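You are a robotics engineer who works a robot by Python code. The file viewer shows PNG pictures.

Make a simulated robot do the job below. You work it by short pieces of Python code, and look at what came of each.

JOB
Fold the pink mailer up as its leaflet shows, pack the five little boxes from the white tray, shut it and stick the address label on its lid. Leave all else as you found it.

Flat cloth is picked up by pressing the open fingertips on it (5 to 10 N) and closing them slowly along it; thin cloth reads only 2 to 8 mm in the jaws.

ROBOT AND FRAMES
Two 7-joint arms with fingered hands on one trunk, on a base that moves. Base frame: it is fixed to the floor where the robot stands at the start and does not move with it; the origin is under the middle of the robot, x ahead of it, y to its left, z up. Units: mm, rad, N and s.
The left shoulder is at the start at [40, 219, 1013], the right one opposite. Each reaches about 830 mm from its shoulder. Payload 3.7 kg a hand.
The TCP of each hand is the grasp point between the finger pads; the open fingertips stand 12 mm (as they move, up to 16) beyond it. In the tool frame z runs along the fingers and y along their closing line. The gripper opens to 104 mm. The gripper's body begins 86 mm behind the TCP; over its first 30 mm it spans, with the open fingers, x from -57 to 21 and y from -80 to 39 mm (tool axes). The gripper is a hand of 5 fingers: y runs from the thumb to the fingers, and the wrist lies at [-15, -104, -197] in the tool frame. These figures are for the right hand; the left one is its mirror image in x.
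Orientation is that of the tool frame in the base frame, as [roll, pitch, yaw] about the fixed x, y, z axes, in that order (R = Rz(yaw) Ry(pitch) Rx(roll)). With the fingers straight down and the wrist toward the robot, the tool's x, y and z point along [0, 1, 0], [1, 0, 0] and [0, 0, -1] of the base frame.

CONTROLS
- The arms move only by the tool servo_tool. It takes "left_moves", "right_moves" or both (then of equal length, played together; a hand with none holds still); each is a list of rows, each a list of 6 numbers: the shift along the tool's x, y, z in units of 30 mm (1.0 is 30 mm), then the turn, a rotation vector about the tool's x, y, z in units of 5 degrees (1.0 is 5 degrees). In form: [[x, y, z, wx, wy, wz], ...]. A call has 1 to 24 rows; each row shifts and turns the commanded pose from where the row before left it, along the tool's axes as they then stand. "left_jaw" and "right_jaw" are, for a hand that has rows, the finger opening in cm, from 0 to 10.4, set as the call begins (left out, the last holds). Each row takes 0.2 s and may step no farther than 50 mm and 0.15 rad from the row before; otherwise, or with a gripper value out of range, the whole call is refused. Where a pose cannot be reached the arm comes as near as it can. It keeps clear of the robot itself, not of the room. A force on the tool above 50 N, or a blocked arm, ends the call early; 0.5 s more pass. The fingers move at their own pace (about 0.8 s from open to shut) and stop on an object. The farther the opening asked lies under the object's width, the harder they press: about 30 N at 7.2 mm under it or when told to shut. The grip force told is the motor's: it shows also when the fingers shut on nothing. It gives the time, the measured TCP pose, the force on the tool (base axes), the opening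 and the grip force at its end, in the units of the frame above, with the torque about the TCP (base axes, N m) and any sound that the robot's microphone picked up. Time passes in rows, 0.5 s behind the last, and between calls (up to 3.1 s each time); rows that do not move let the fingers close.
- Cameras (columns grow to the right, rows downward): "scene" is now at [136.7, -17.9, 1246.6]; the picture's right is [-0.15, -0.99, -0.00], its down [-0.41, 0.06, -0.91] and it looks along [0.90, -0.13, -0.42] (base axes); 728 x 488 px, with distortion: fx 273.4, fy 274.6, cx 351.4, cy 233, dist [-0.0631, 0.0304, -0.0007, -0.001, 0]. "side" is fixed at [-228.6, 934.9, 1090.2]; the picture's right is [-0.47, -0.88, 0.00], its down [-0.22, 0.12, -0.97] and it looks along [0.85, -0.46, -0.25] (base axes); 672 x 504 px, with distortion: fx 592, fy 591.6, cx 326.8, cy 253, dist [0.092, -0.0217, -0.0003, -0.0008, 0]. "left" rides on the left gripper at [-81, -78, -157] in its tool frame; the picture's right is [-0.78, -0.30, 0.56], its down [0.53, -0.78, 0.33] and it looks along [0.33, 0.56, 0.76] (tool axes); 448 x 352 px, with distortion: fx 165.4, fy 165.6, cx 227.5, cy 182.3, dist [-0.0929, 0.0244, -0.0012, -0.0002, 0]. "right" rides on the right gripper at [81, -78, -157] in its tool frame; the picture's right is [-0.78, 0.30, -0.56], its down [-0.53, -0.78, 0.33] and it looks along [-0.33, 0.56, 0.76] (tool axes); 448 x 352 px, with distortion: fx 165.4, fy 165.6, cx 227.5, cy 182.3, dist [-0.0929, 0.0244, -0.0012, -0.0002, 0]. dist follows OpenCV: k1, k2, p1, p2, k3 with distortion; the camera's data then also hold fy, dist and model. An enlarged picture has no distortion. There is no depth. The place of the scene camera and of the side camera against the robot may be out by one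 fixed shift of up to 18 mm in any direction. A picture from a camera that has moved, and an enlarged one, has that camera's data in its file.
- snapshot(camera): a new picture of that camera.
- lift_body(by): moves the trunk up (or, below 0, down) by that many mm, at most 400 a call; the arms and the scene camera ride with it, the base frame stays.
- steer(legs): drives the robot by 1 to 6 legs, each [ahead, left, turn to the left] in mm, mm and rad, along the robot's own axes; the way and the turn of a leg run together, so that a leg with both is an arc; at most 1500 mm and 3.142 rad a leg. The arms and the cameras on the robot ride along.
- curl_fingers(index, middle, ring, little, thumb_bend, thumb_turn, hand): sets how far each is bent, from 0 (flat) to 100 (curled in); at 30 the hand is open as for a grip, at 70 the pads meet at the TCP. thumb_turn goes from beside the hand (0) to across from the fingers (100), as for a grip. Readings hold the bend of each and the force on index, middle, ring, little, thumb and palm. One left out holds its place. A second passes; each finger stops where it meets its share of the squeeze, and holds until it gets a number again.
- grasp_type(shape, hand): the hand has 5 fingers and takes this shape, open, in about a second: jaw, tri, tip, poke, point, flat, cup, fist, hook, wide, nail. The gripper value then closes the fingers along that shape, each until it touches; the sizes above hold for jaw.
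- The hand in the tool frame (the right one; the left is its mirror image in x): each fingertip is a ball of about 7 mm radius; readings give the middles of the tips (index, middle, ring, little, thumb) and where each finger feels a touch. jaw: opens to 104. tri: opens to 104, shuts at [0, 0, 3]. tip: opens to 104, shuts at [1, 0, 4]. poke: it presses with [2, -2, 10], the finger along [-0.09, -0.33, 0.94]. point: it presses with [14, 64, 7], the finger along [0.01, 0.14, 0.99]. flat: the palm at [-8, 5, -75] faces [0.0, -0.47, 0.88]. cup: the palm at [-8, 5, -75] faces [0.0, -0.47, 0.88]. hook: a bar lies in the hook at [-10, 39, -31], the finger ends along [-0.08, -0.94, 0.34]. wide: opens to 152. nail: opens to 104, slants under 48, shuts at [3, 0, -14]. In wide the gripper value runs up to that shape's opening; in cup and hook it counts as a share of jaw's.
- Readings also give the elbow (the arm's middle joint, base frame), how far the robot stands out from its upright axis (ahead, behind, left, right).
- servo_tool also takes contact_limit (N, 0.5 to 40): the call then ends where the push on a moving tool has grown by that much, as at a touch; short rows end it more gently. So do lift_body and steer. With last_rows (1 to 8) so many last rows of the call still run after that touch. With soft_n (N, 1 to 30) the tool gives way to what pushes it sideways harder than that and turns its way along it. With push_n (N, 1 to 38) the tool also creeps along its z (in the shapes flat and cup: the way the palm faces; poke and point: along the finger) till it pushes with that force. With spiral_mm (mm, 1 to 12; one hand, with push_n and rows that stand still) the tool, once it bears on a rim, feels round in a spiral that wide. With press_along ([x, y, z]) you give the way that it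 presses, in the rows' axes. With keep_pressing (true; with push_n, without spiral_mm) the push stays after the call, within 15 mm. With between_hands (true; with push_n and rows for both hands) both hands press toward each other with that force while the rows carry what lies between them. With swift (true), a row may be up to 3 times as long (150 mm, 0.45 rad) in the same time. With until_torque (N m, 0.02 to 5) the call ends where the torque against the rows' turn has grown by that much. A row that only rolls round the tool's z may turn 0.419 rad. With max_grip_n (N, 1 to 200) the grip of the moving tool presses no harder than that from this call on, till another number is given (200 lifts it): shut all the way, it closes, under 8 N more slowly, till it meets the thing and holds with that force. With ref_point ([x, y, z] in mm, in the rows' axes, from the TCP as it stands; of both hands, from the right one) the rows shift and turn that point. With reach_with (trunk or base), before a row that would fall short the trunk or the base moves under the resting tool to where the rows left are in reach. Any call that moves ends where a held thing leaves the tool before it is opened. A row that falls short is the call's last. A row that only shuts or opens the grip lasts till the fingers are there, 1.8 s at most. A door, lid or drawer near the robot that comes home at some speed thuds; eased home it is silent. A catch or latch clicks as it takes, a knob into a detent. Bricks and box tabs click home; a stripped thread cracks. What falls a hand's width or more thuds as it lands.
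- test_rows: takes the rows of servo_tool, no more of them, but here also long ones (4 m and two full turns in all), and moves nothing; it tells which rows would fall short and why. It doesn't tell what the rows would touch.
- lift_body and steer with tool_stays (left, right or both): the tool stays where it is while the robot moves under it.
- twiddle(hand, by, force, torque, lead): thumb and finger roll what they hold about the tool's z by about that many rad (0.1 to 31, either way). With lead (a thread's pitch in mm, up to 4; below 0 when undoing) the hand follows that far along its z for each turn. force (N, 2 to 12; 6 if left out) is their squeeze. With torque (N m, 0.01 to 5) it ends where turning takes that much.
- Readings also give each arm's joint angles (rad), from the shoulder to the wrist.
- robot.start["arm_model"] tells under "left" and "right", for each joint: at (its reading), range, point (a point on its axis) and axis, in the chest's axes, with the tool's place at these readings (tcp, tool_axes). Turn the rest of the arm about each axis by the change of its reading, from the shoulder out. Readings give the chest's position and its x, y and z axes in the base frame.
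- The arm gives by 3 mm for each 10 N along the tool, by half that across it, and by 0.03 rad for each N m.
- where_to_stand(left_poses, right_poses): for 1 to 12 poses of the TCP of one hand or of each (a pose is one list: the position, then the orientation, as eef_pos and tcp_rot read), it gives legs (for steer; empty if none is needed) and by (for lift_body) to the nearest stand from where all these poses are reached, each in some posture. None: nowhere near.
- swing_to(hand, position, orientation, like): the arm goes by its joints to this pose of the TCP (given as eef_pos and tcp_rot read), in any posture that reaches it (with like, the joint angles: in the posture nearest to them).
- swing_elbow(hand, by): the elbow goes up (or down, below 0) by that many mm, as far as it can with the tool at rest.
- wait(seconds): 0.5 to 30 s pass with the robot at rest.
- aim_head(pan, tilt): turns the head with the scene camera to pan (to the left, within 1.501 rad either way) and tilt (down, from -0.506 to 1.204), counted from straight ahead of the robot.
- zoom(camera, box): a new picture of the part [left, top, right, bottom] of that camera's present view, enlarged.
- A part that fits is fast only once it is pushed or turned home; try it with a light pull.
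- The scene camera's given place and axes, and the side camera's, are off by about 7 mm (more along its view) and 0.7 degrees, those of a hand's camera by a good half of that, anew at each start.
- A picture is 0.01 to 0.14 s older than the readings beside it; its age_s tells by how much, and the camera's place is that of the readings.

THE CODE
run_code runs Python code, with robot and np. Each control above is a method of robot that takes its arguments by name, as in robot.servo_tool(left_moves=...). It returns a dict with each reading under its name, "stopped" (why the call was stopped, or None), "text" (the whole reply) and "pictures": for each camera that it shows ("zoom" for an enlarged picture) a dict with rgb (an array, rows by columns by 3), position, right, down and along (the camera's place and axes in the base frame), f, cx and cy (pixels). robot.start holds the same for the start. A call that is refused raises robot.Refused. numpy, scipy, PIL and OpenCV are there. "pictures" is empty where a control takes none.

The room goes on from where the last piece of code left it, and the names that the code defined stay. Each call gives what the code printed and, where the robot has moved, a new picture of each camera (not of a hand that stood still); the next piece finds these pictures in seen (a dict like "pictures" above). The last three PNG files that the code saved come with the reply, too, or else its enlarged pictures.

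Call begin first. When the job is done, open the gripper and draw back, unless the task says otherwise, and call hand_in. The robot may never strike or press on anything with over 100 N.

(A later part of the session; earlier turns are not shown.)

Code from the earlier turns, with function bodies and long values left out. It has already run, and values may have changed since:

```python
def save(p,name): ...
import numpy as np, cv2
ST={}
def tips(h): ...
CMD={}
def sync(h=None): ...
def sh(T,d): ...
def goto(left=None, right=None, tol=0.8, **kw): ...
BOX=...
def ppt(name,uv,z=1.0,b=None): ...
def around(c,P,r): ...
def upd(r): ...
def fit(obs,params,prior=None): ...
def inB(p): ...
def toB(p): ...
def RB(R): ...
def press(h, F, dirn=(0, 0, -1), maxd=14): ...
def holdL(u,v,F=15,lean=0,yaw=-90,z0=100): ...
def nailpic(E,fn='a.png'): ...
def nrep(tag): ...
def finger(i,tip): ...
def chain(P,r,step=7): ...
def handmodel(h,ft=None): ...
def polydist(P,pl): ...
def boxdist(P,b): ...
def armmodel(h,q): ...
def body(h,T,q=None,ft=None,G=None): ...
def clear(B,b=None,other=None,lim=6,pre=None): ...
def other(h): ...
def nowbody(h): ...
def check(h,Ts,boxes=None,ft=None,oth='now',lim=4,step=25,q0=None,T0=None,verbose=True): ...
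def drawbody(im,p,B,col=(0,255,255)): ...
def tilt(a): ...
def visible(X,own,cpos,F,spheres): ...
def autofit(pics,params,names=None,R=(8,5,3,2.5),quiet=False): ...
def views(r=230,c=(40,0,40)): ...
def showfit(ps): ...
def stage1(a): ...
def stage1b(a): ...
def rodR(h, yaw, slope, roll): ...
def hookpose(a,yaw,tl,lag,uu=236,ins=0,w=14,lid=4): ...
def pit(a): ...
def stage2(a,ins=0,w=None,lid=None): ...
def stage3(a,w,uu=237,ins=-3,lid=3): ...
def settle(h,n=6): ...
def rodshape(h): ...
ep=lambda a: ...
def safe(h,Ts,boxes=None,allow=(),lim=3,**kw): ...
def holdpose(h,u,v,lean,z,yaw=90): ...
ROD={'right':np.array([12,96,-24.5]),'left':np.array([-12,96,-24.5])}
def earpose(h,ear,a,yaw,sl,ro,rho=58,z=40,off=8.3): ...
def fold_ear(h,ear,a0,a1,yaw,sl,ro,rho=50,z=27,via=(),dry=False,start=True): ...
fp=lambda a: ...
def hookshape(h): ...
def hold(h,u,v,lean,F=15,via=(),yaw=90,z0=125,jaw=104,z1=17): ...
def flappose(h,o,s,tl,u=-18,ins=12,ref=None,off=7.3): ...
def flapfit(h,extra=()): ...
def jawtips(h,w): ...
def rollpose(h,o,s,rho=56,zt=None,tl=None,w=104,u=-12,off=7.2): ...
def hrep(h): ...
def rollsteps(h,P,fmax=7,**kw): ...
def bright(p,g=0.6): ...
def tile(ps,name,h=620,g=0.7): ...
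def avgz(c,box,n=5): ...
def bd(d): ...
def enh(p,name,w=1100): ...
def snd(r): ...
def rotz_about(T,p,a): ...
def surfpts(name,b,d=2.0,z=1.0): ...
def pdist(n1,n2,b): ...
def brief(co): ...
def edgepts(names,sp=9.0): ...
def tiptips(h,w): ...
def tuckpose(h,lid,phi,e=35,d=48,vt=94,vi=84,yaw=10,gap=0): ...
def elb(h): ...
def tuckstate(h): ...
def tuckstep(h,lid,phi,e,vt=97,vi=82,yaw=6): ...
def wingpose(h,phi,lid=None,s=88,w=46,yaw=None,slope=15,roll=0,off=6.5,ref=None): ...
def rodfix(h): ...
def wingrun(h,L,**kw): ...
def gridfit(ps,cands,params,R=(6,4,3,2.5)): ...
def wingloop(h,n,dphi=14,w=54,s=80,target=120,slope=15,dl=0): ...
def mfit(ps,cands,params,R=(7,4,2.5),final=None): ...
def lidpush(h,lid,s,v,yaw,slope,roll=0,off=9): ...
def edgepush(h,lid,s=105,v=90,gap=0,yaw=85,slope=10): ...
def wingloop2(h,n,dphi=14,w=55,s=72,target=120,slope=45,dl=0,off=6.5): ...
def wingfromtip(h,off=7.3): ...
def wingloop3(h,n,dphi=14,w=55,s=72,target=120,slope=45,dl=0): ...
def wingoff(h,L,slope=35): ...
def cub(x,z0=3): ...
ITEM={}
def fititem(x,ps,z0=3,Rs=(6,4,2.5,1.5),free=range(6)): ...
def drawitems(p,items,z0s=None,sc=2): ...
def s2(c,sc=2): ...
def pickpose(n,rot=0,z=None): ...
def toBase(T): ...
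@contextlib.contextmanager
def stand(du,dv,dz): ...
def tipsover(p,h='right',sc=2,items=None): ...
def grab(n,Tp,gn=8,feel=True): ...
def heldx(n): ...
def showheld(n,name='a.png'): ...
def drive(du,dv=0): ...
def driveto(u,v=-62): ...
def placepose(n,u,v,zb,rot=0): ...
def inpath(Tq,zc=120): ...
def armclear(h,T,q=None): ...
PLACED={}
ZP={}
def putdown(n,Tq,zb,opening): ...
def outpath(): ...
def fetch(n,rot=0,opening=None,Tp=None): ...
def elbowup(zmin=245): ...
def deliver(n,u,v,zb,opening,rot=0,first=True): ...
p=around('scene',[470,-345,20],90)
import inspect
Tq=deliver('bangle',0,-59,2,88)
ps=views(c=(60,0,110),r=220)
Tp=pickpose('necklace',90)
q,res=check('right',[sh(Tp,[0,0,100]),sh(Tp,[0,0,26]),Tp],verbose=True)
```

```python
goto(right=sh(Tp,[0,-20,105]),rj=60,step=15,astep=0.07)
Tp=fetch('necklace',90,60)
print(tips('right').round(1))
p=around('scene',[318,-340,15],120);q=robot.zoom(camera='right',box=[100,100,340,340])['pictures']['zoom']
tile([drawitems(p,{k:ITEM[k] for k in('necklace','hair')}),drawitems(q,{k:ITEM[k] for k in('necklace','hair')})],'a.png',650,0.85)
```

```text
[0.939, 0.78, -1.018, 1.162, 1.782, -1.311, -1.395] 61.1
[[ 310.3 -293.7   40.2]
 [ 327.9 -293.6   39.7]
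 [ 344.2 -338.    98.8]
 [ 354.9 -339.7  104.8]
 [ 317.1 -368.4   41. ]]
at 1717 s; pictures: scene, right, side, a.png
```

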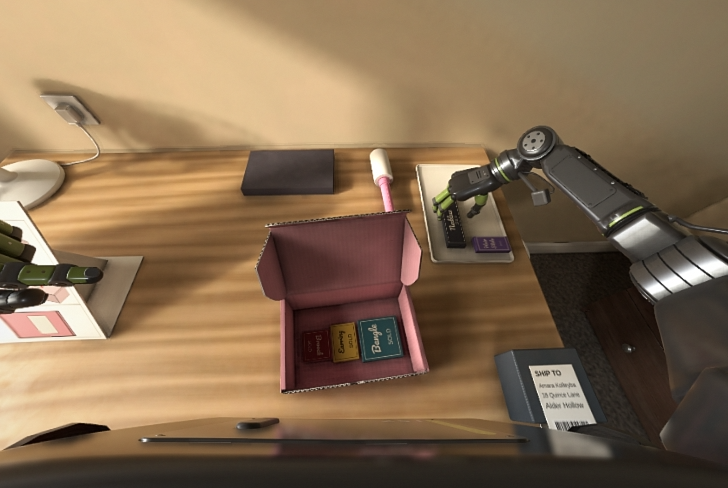

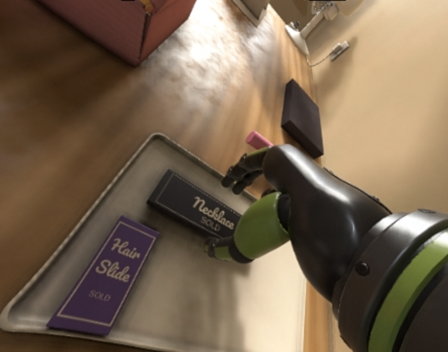

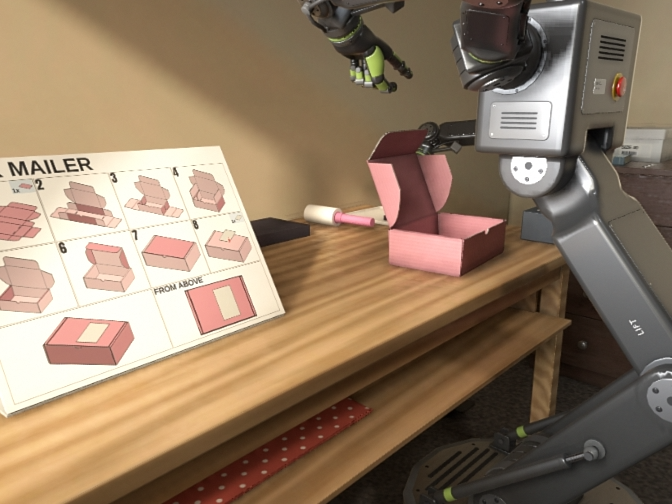

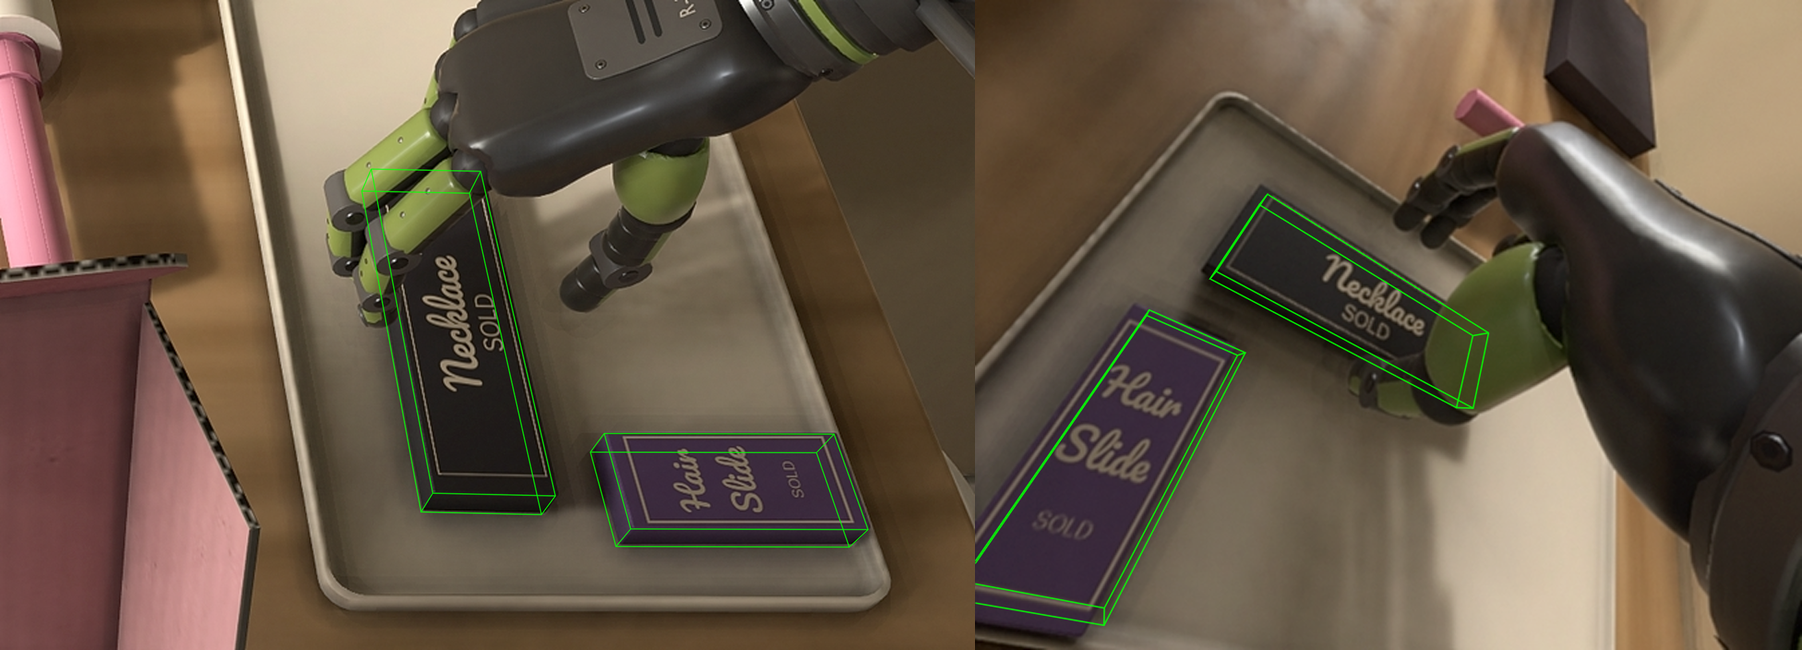

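```python
Tp=sh(Tp,[-3,0.5,0])
ok=grab('necklace',Tp)
showheld('necklace')
```

```text
low [15.8 15.3 16.8] [0.1, 0.0, 0.0, 0.0, 0.1, 0.0]
felt [11.3 10.8 12.1] [0.4, 2.0, 0.0, 0.1, 0.5, 0.1]
at [11.6 11.1 12.4] [0.1, 0.9, 0.0, 0.0, 0.0, 0.0]
w 39.8 [4.2, 3.5, 0.1, 0.0, 7.8, 0.0] [[309.2, -300.4, 11.8], [326.5, -301.0, 11.5], [315.9, -355.2, 13.1]] [-0.7  0.1 -0.1]
None w 39.8 [4.1, 3.6, 0.0, 0.0, 7.8, 0.0] [ 0.5 -0.3 -1.2]
at 1727 s; pictures: scene, right, side, a.png
```

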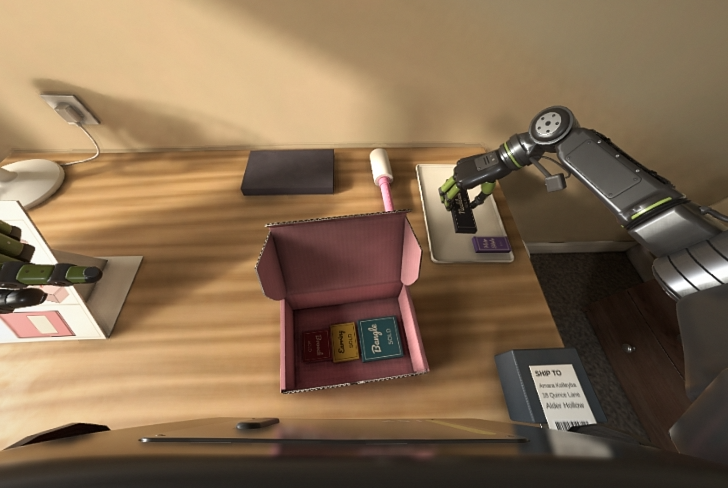

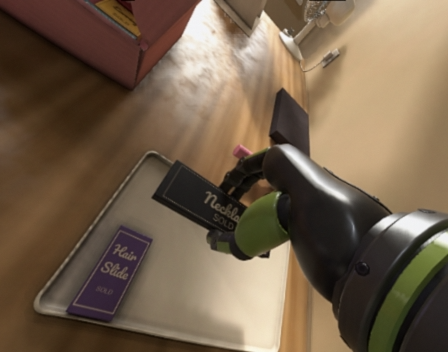

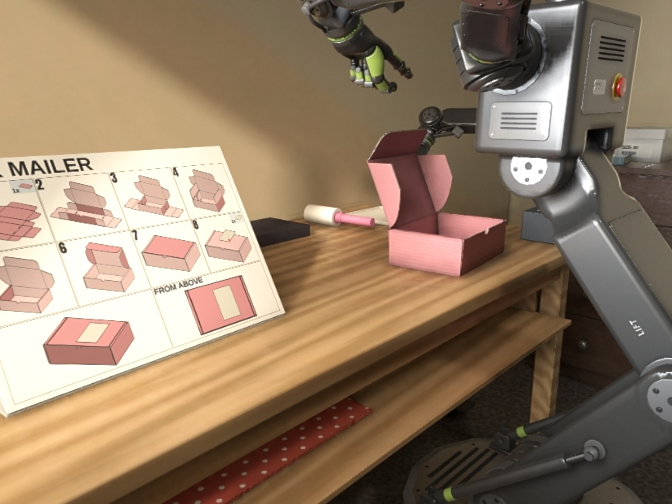

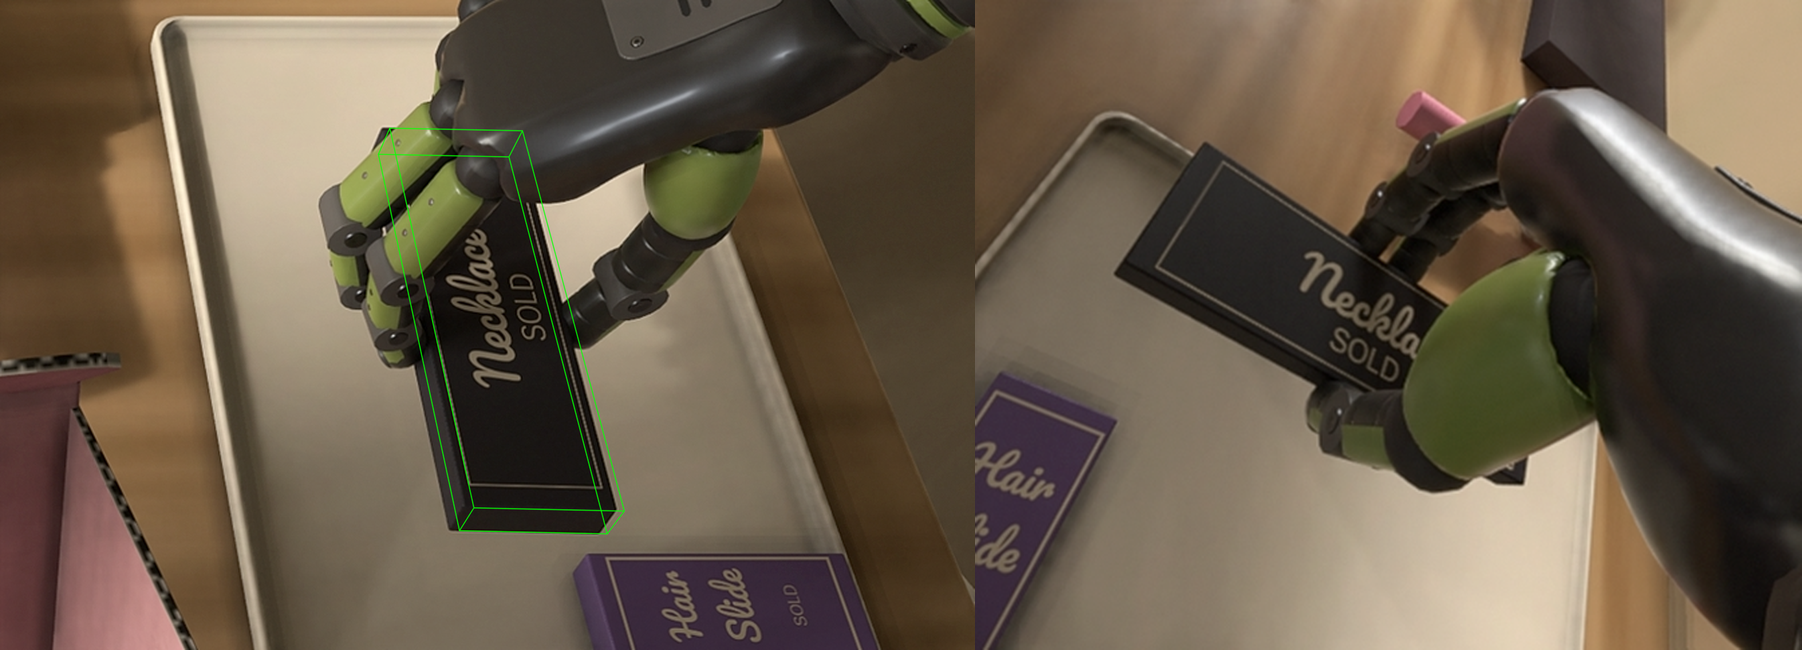

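```python
goto(right=sh(CMD['right'],[20,-40,40]),step=15)
Tq=deliver('necklace',-2,0,17,58,rot=-90)
print(np.round(Tq,2))
showheld('necklace')
```

```text
drive None [-385.  -63.  408.] [377.6, -45.3, 0.329] 39.3 []
fit {'u': 32.2, 'v': -69.4, 'yaw': 6.9, 'lid': -18.8, 'wL': 75.8, 'wR': 83.9, 'back': 85.1, 'front': 89.3} n 1041 med 0.55
[{}, {}, {}, {}, {}, {}]
[[ -0.12   0.99   0.    33.48]
 [  0.99   0.12  -0.   -67.54]
 [ -0.     0.    -1.    28.56]
 [  0.     0.     0.     1.  ]]
at 1748 s; pictures: scene, right, left, side, a.png
```

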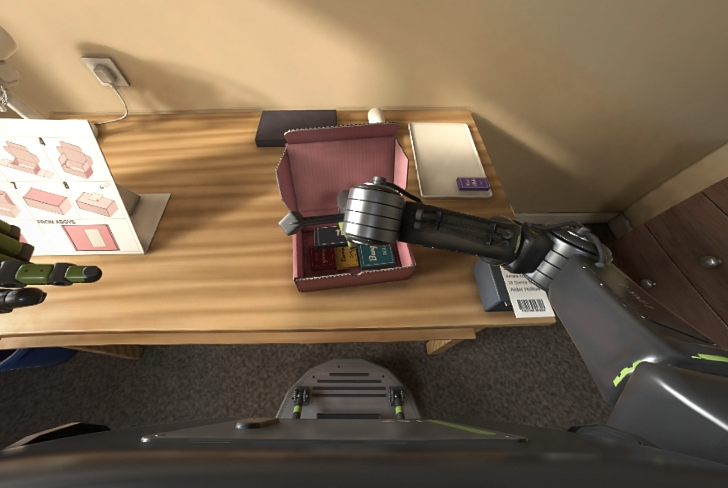

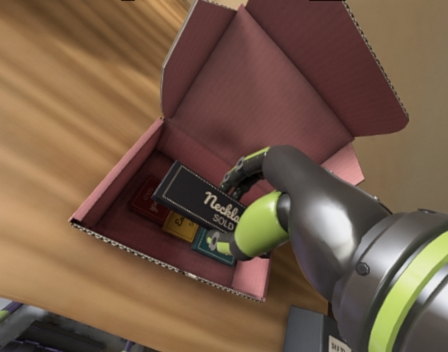

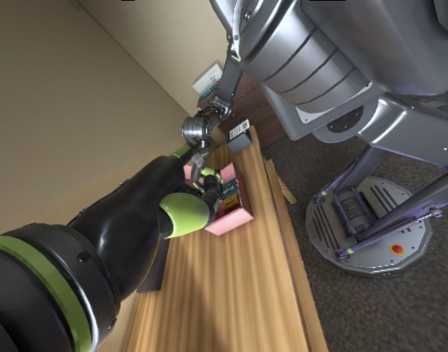

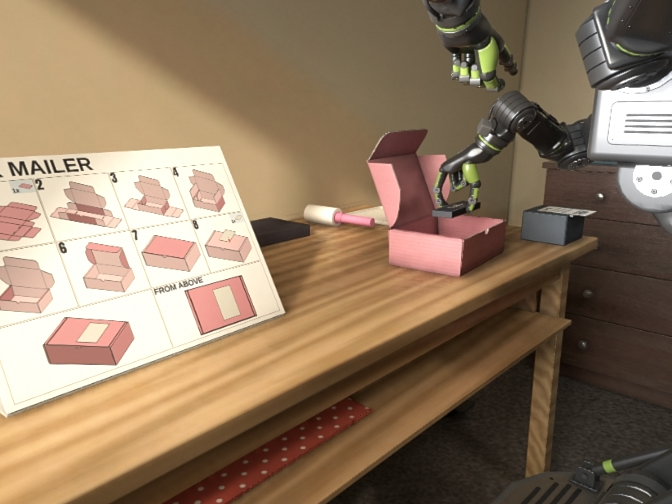

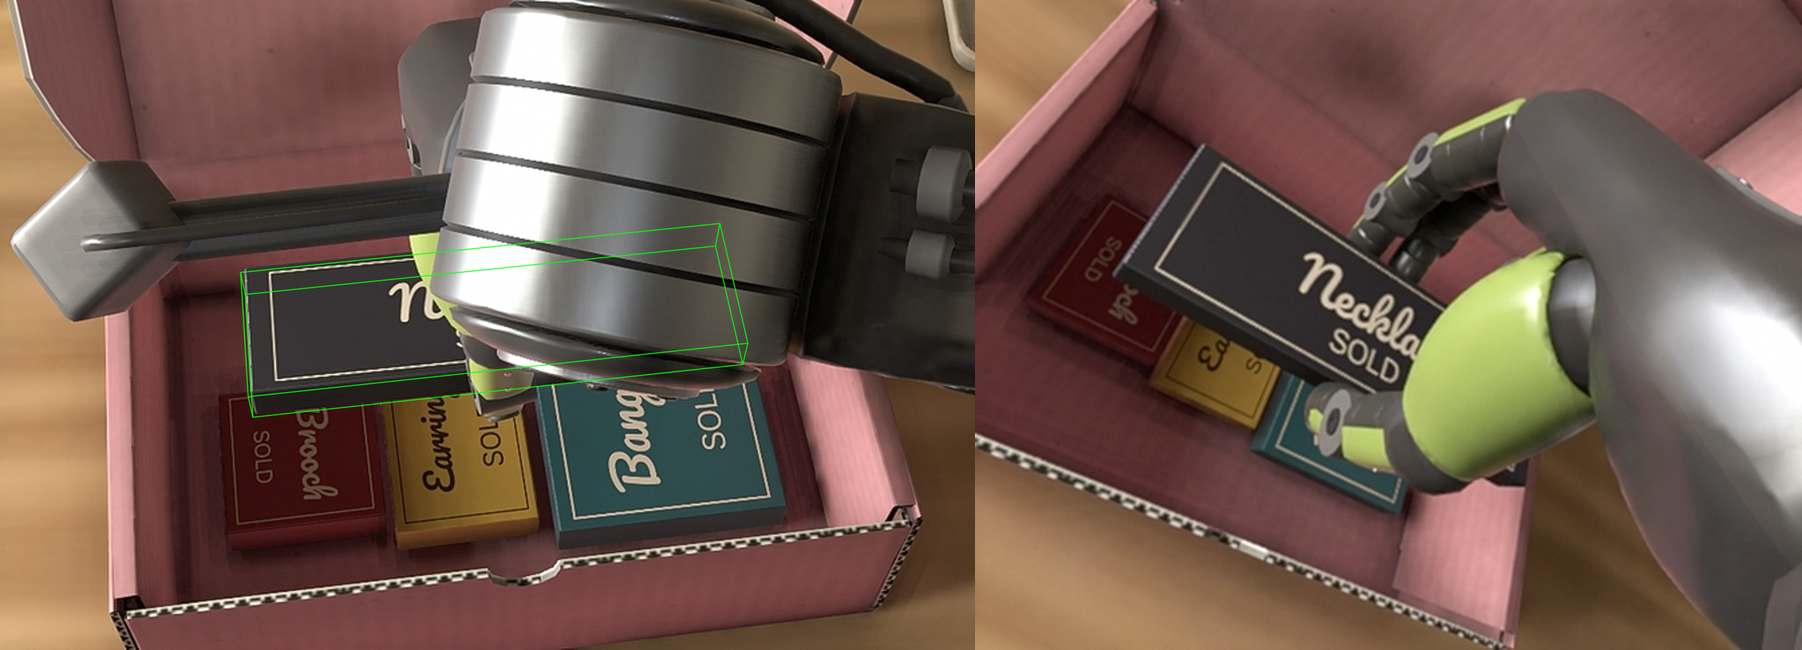

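```python
putdown('necklace',Tq,18.3,56)
outpath()
driveto(-188)
p=around('scene',inB([0,0,20]),150);tile([drawitems(p,PLACED,ZP)],'a.png',650,0.85)
```

```text
down 17.7 [4.1, 4.2, 0.0, 0.0, 8.8, 0.0] [-0.9 -1.4  4.4] [-127. -383.  206.]
open 56.7 [0.0, 0.0, 0.1, 0.1, 0.0, 0.1] []
None []
drive None [-183.  -61.  409.] [570.6, 23.0, 0.333] 56.5 []
at 1768 s; pictures: scene, right, left, side, a.png
```

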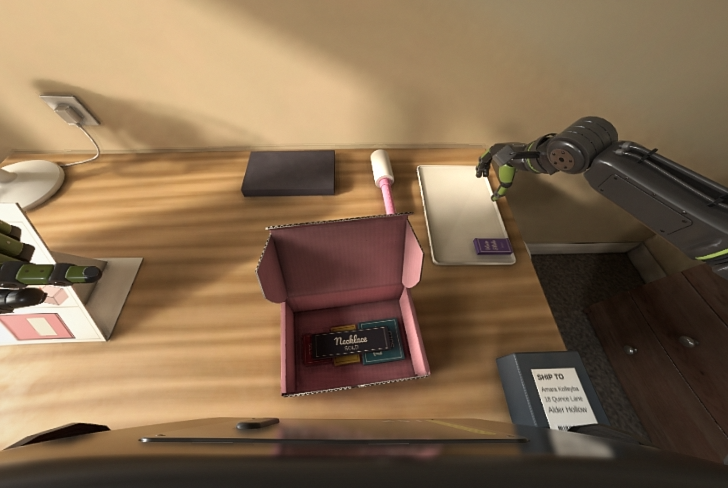

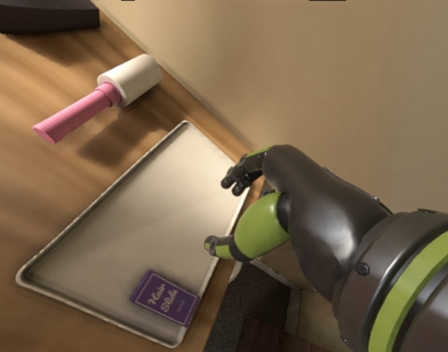

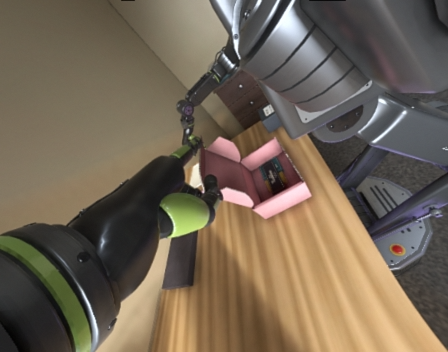

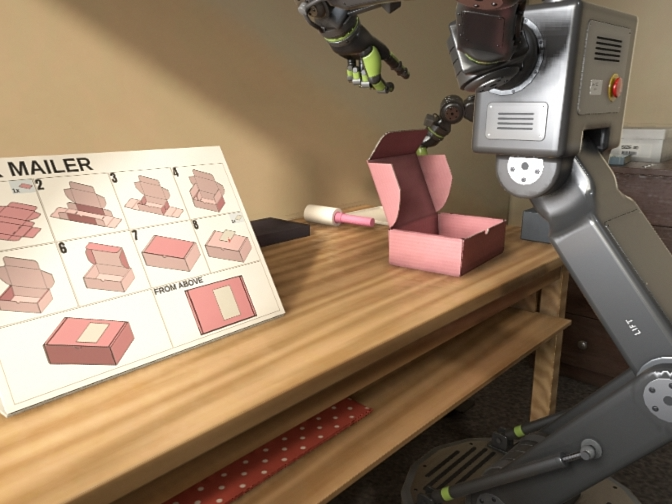

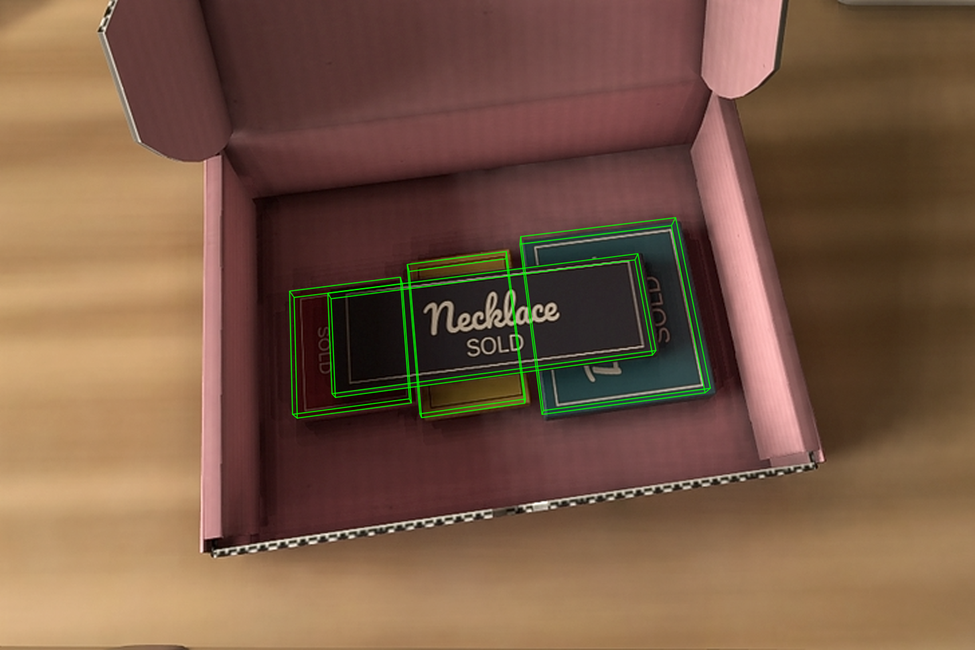

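```python
sync('right')
Tp=pickpose('hair',0)
q,res=check('right',[sh(Tp,[0,0,100]),sh(Tp,[0,0,26]),Tp],verbose=True)
Tp=fetch('hair',0,52,sh(Tp,[-2,0,0]))
print(tips('right').round(1), elb('right'))
p=around('scene',[250,-416,15],80);q=robot.zoom(camera='right',box=[130,160,310,340])['pictures']['zoom']
tile([drawitems(p,{k:ITEM[k] for k in('hair',)}),drawitems(q,{k:ITEM[k] for k in('hair',)})],'a.png',650,0.85)
```

```text
0 q [ 0.75  1.41 -1.02  2.09  0.85 -0.92  0.86] margin 0.42  {}
1 q [ 0.63  1.32 -1.09  1.98  0.65 -0.79  0.95] margin 0.46  {}
2 q [ 0.59  1.28 -1.11  1.92  0.58 -0.75  0.98] margin 0.56  {'index/tray': 2.9, 'middle/tray': 2.6, 'thumb/tray': 2.6}
[0.6, 1.319, -1.059, 1.988, 0.649, -0.808, 0.951] 52.2
[[ 281.  -406.9   37.7]
 [ 281.4 -425.1   38. ]
 [ 241.  -440.1   97.1]
 [ 240.2 -451.6  104.2]
 [ 214.3 -415.6   39.5]] [ -84. -587.  337.]
at 1771 s; pictures: scene, right, side, a.png
```

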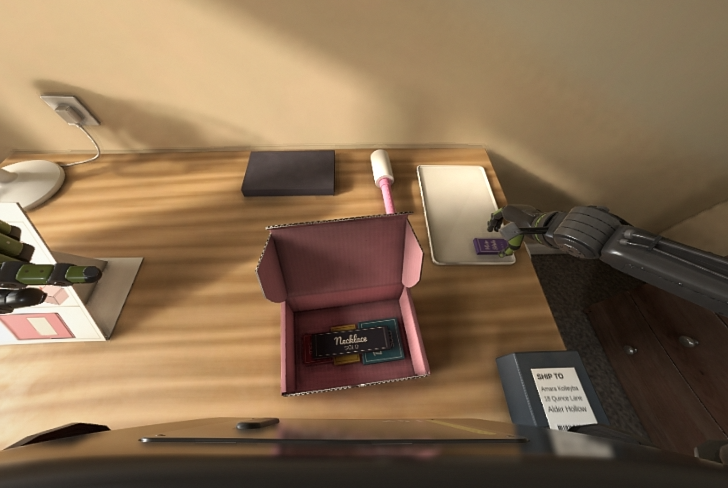

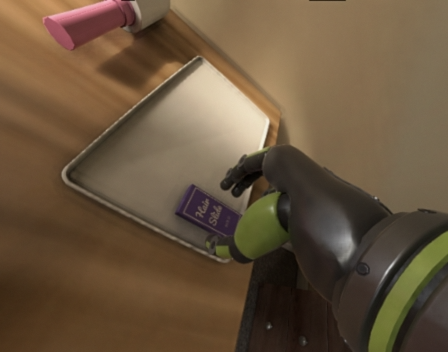

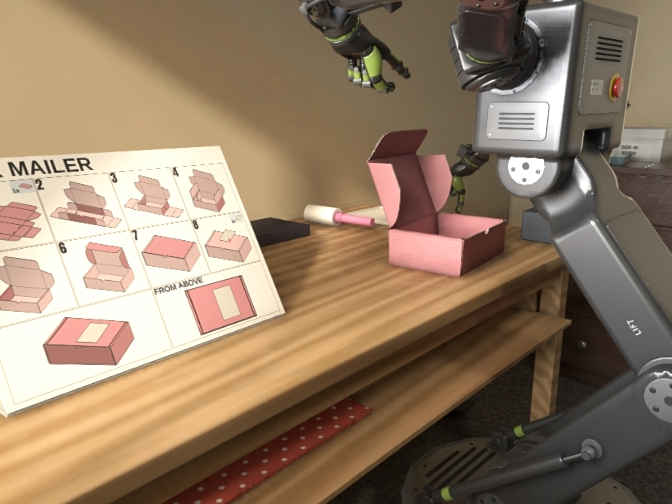

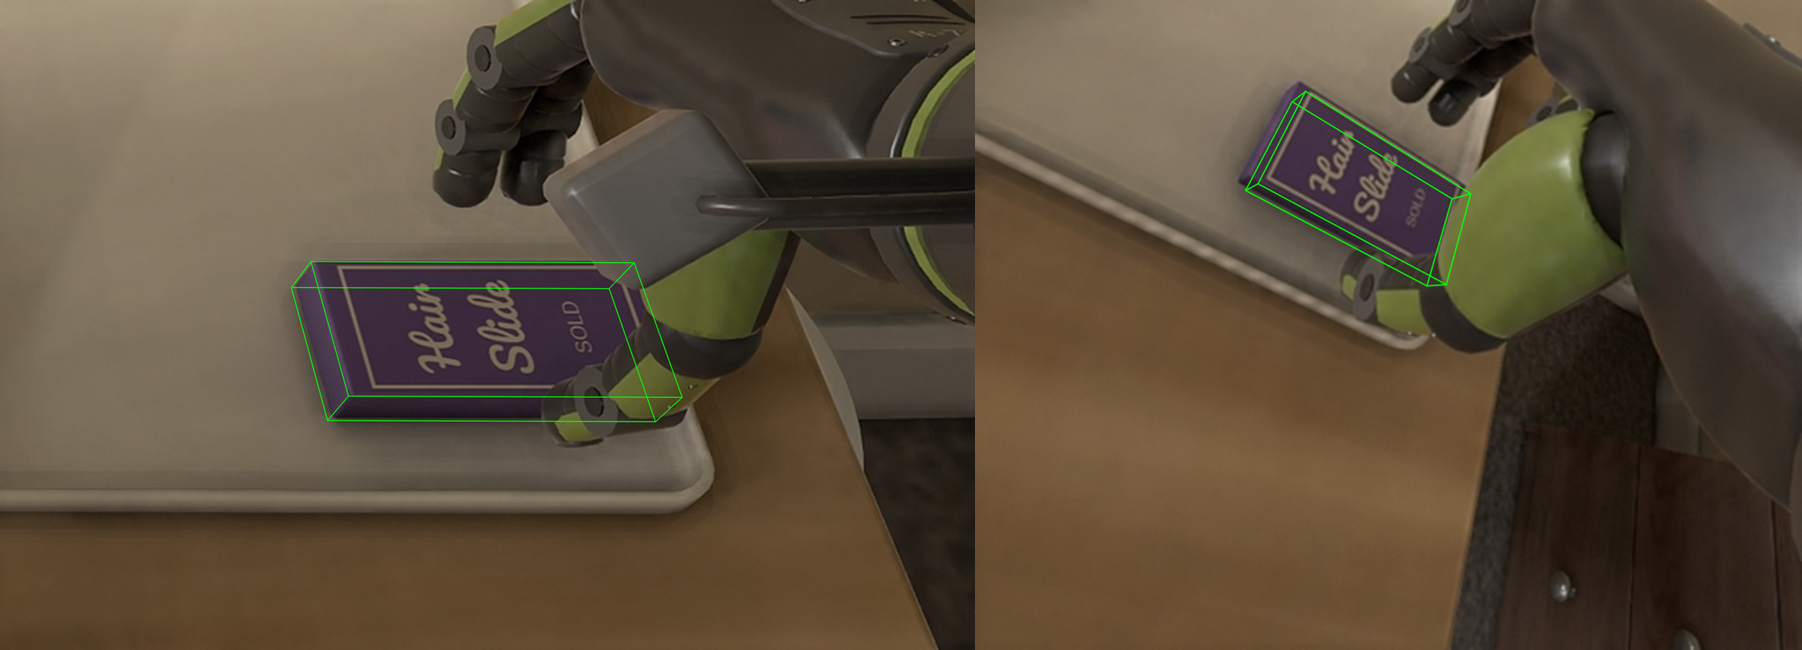

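```python
Tp=sh(Tp,[3.5,1,0])
goto(right=sh(Tp,[0,0,24]))
ok=grab('hair',Tp)
showheld('hair')
```

```text
low [15.9 16.2 17.3] [0.0, 0.1, 0.1, 0.0, 0.0, 0.1]
felt [12.3 12.6 14.1] [0.8, 0.9, 0.0, 0.1, 0.0, 0.0]
at [11.6 11.9 13.4] [0.1, 0.0, 0.0, 0.1, 0.0, 0.1]
w 35.9 [3.3, 3.7, 0.0, 0.0, 7.2, 0.0] [[276.2, -406.1, 12.5], [276.2, -421.5, 11.9], [225.4, -413.1, 13.5]] [ 1.  -0.1 -0.1]
None w 35.9 [3.4, 3.6, 0.0, 0.0, 7.0, 0.1] [-0.1 -0.9 -0.6]
at 1783 s; pictures: scene, right, side, a.png
```

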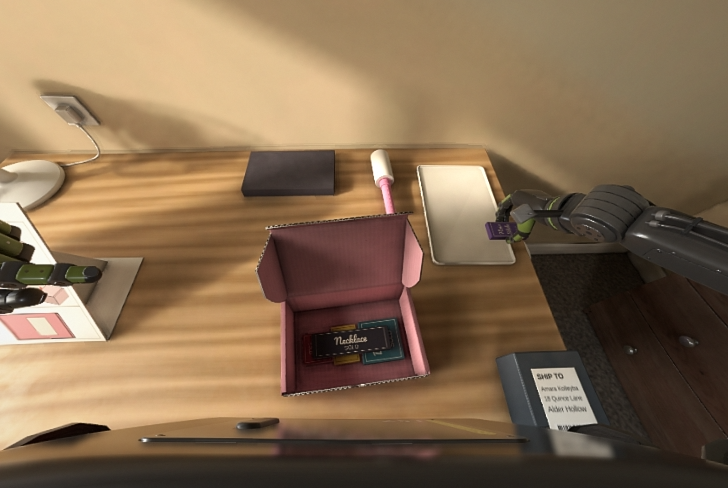

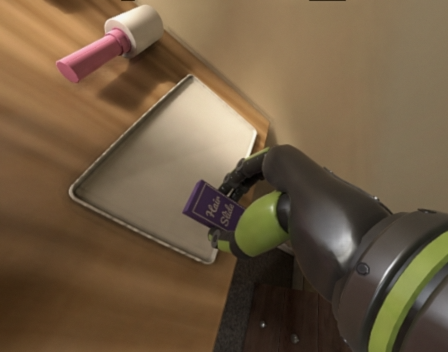

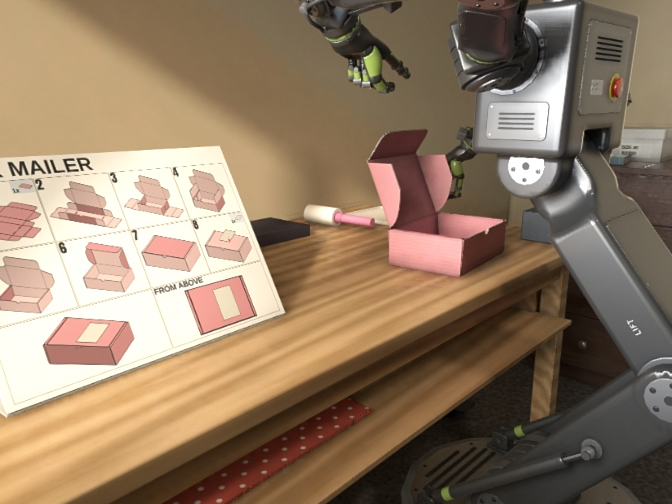

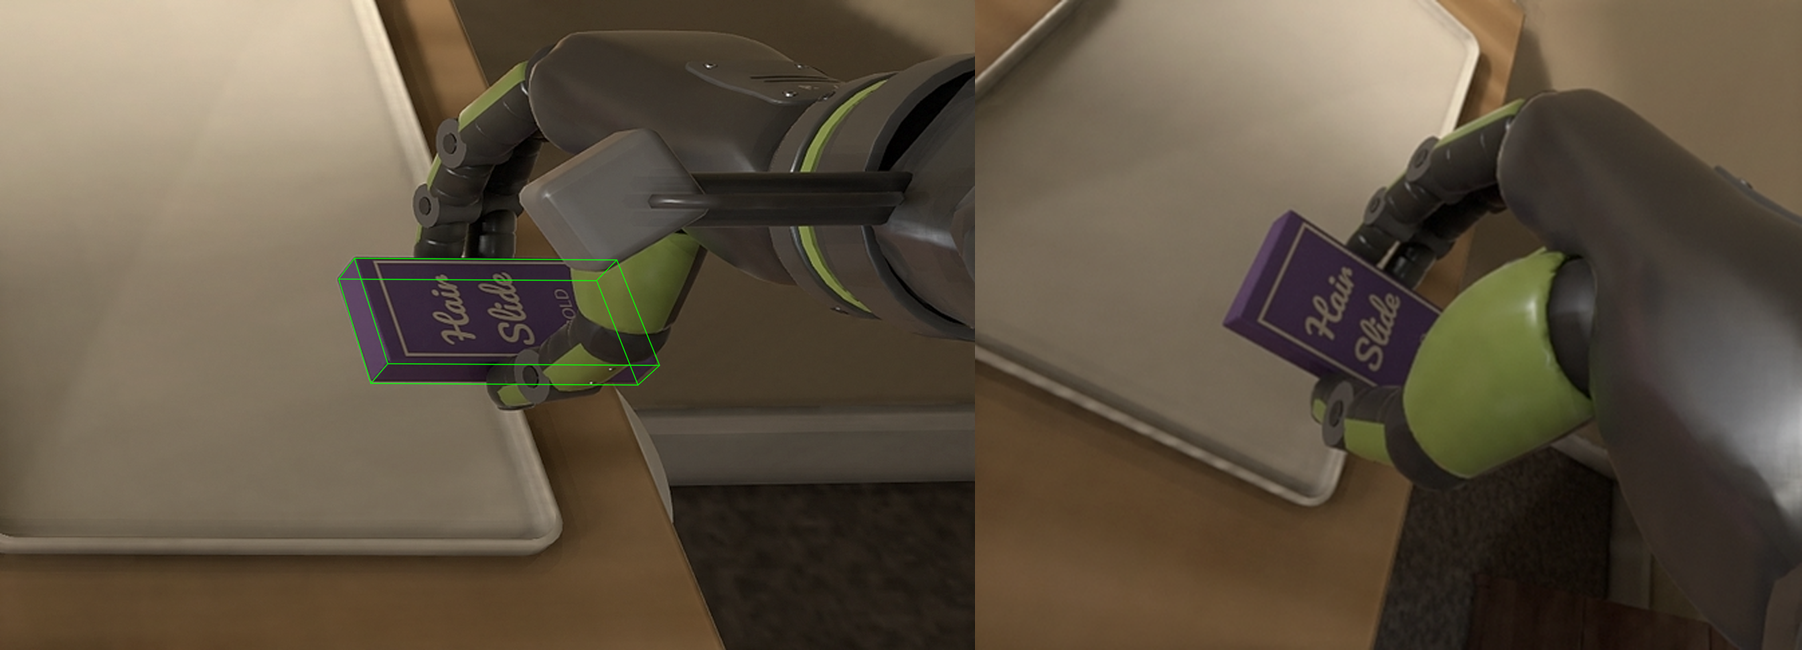

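```python
goto(right=sh(CMD['right'],[30,5,30]),step=15)
Tq=deliver('hair',-2,-5,30,52)
print(np.round(Tq,2), toB([*PLACED['necklace'][:2],0]))
putdown('hair',Tq,31,52)
outpath()
ps=views(c=(60,0,110),r=220);autofit(ps,['u','v','yaw','lid','wL','wR','back','front'],R=(5,3,2.5))
p=around('scene',inB([0,0,20]),150);tile([drawitems(p,PLACED,ZP)],'a.png',650,0.85)
```

```text
drive None [-389.  -62.  410.] [376.3, -49.6, 0.33] 36.6 []
fit {'u': 32.3, 'v': -69.5, 'yaw': 6.9, 'lid': -18.8, 'wL': 75.9, 'wR': 84.0, 'back': 85.1, 'front': 89.3} n 1042 med 0.55
[{}, {}, {}, {}, {}, {}]
elbow 231.0 -> [-103. -385.  241.] None
[[ -0.12   0.99  -0.    32.84]
 [  0.99   0.12  -0.   -71.74]
 [  0.    -0.    -1.    41.76]
 [  0.     0.     0.     1.  ]] [-2.2   0.38  0.  ]
down 32.3 [3.6, 3.4, 0.0, 0.0, 8.4, 0.0] [-1.2 -1.3  6.9] [-122. -387.  216.]
open 52.4 [0.0, 0.1, 0.1, 0.0, 0.1, 0.1] []
None []
fit {'u': 32.2, 'v': -69.5, 'yaw': 6.9, 'lid': -18.8, 'wL': 75.8, 'wR': 83.9, 'back': 85.1, 'front': 89.4} n 1040 med 0.56
at 1816 s; pictures: scene, right, left, side, a.png
```

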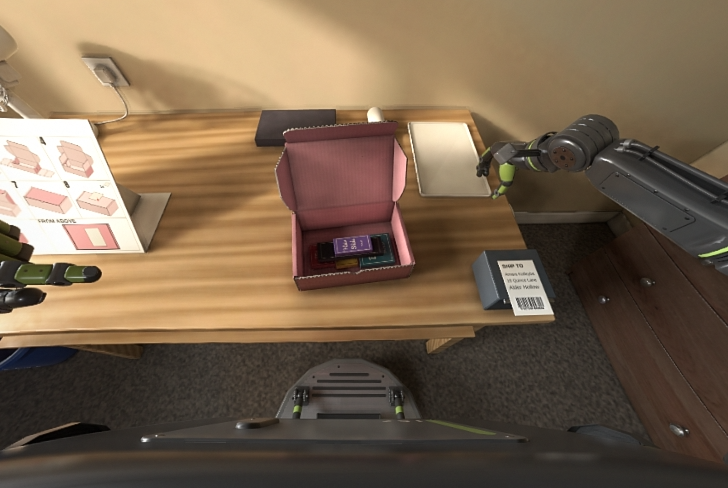

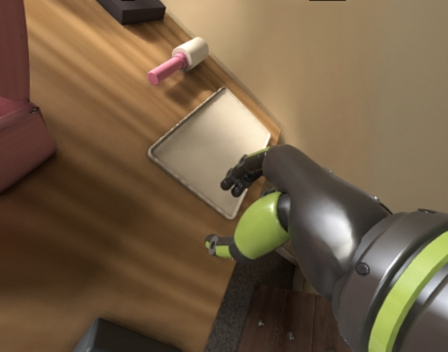

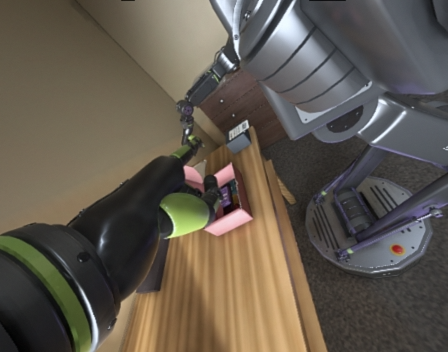

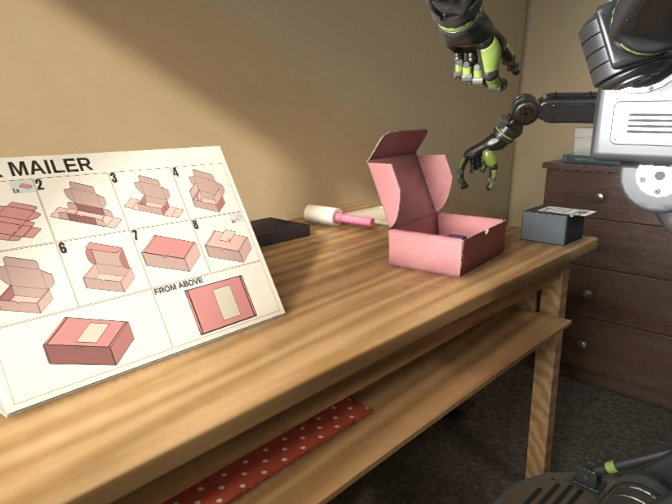

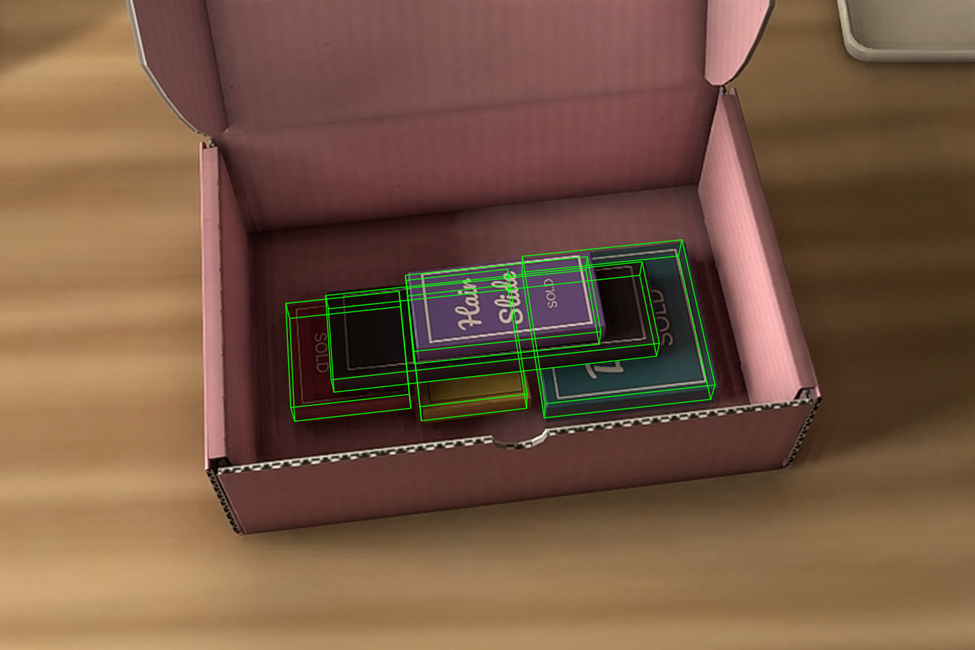

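```python
goto(right=sh(CMD['right'],[0,0,40]),step=15)
ROD['right']=rodshape('right');rodfix('right');ROD['right']=np.array(ST['right_fingertips'][0]);ROD['left']=np.array(ST['left_fingertips'][0])
print(ROD)
for n in ['sL','sR']:
    sg=1 if n=='sL' else -1
    print(n,[toB(ppt(n,(0,sg*y),0)).round(1) for y in (198.5,204.5)])
print('hinge',toB(ppt('lid',(154.3,0),2)).round(1),toB(ppt('lid',(154.3,0),0)).round(1),'tuck crease',toB(ppt('lid',(307.5,0),0)).round(1),'tip',toB(ppt('tuck',(377,0),0)).round(1))
b=dict(BOX,back=90,lid=90,tuck=90,wL=90,front=90)
print('closed',[toB(ppt(n,xy,z,b)).round(1) for n,xy in(('lid',(154.3,0)),('lid',(307.5,0)),('tuck',(377,0)),('wL',(250,177.5)),('front',(-154.3,50)),('iL',(0,210))) for z in(0,2)])
print(robot.start['arm_model']['left'].keys() if isinstance(robot.start['arm_model']['left'],dict) else '')
am=robot.start['arm_model']['left'];print([j['range'] for j in am['joints']] if 'joints' in am else am)
```

```text
right [[7.1, 57.5, 3.2], [-9.4, -6.9, -57.9], [-24.6, -9.9, -61.9], [-36.0, -9.6, -67.4], [11.3, 31.7, -25.8]]
right [[10.2, 95.9, -24.4], [-9.4, -6.9, -57.9], [-24.6, -9.9, -61.9], [-36.0, -9.6, -67.4], [13.4, 33.6, -30.3]] [0.0, 100.0, 100.0, 100.0, 100.0, 91.0]
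{'right': array([ 10.2,  95.9, -24.4]), 'left': array([-12. ,  99.1, -27.4])}
sL [array([  0. , 122.6,  80. ]), array([  0. , 116.6,  80.5])]
sR [array([   0. , -124.1,   80. ]), array([   0. , -118.2,   80.6])]
hinge [85.7  0.  76.7] [87.6  0.  75.9] tuck crease [149.2   0.  216.2] tip [112.2  -0.  277. ]
closed [array([79.3,  0. , 79. ]), array([79.3,  0. , 77. ]), array([-73.9,  -0. ,  79. ]), array([-73.9,  -0. ,  77. ]), array([-75.9,   0. ,   7.5]), array([-73.9,   0. ,   7.5]), array([-16.4, 114. ,  11.5]), array([-16.4, 112. ,  11.5]), array([-81.3,  50. ,  77. ]), array([-79.3,  50. ,  77. ]), array([  0. , 114.5,  73. ]), array([  0. , 116.5,  73. ])]
dict_keys(['at', 'range', 'point', 'axis', 'slides', 'tcp', 'tool_axes'])
{'at': [1.84499, 0.63984, -1.13132, 1.84185, -1.80903, 1.84499, -2.03837], 'range': [[-1.15192, 2.96706], [-0.40143, 2.56563], [-2.56563, 2.56563], [0.03491, 2.51327], [-2.86234, 2.86234], [-2.00713, 2.00713], [-3.00197, 3.00197]], 'point': [[38.4, 151.2, 0.6], [38.4, 219.7, 0.5], [111.9, 276.6, 21.3], [291.3, 394.7, 80.8], [325.5, 321.8, 132.8], [361.9, 150.8, 228.0], [395.1, 150.8, 184.2]], 'axis': [[0.0, -1.0, 0.0006], [-0.2723, 0.0006, 0.9622], [-0.7718, -0.5973, -0.218], [0.4908, -0.3417, -0.8014], [-0.1828, 0.859, -0.4782], [0.712, 0.4511, 0.5382], [-0.6032, 0.0005, 0.7976]], 'slides': [False, False, False, False, False, False, False], 'tcp': [466.7, 135.7, 31.0], 'tool_axes': [[-0.0001, 1.0, -0.0006], [1.0, 0.0001, 0.0017], [0.0017, -0.0006, -1.0]]}
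at 1830 s; pictures: scene, right, side
```

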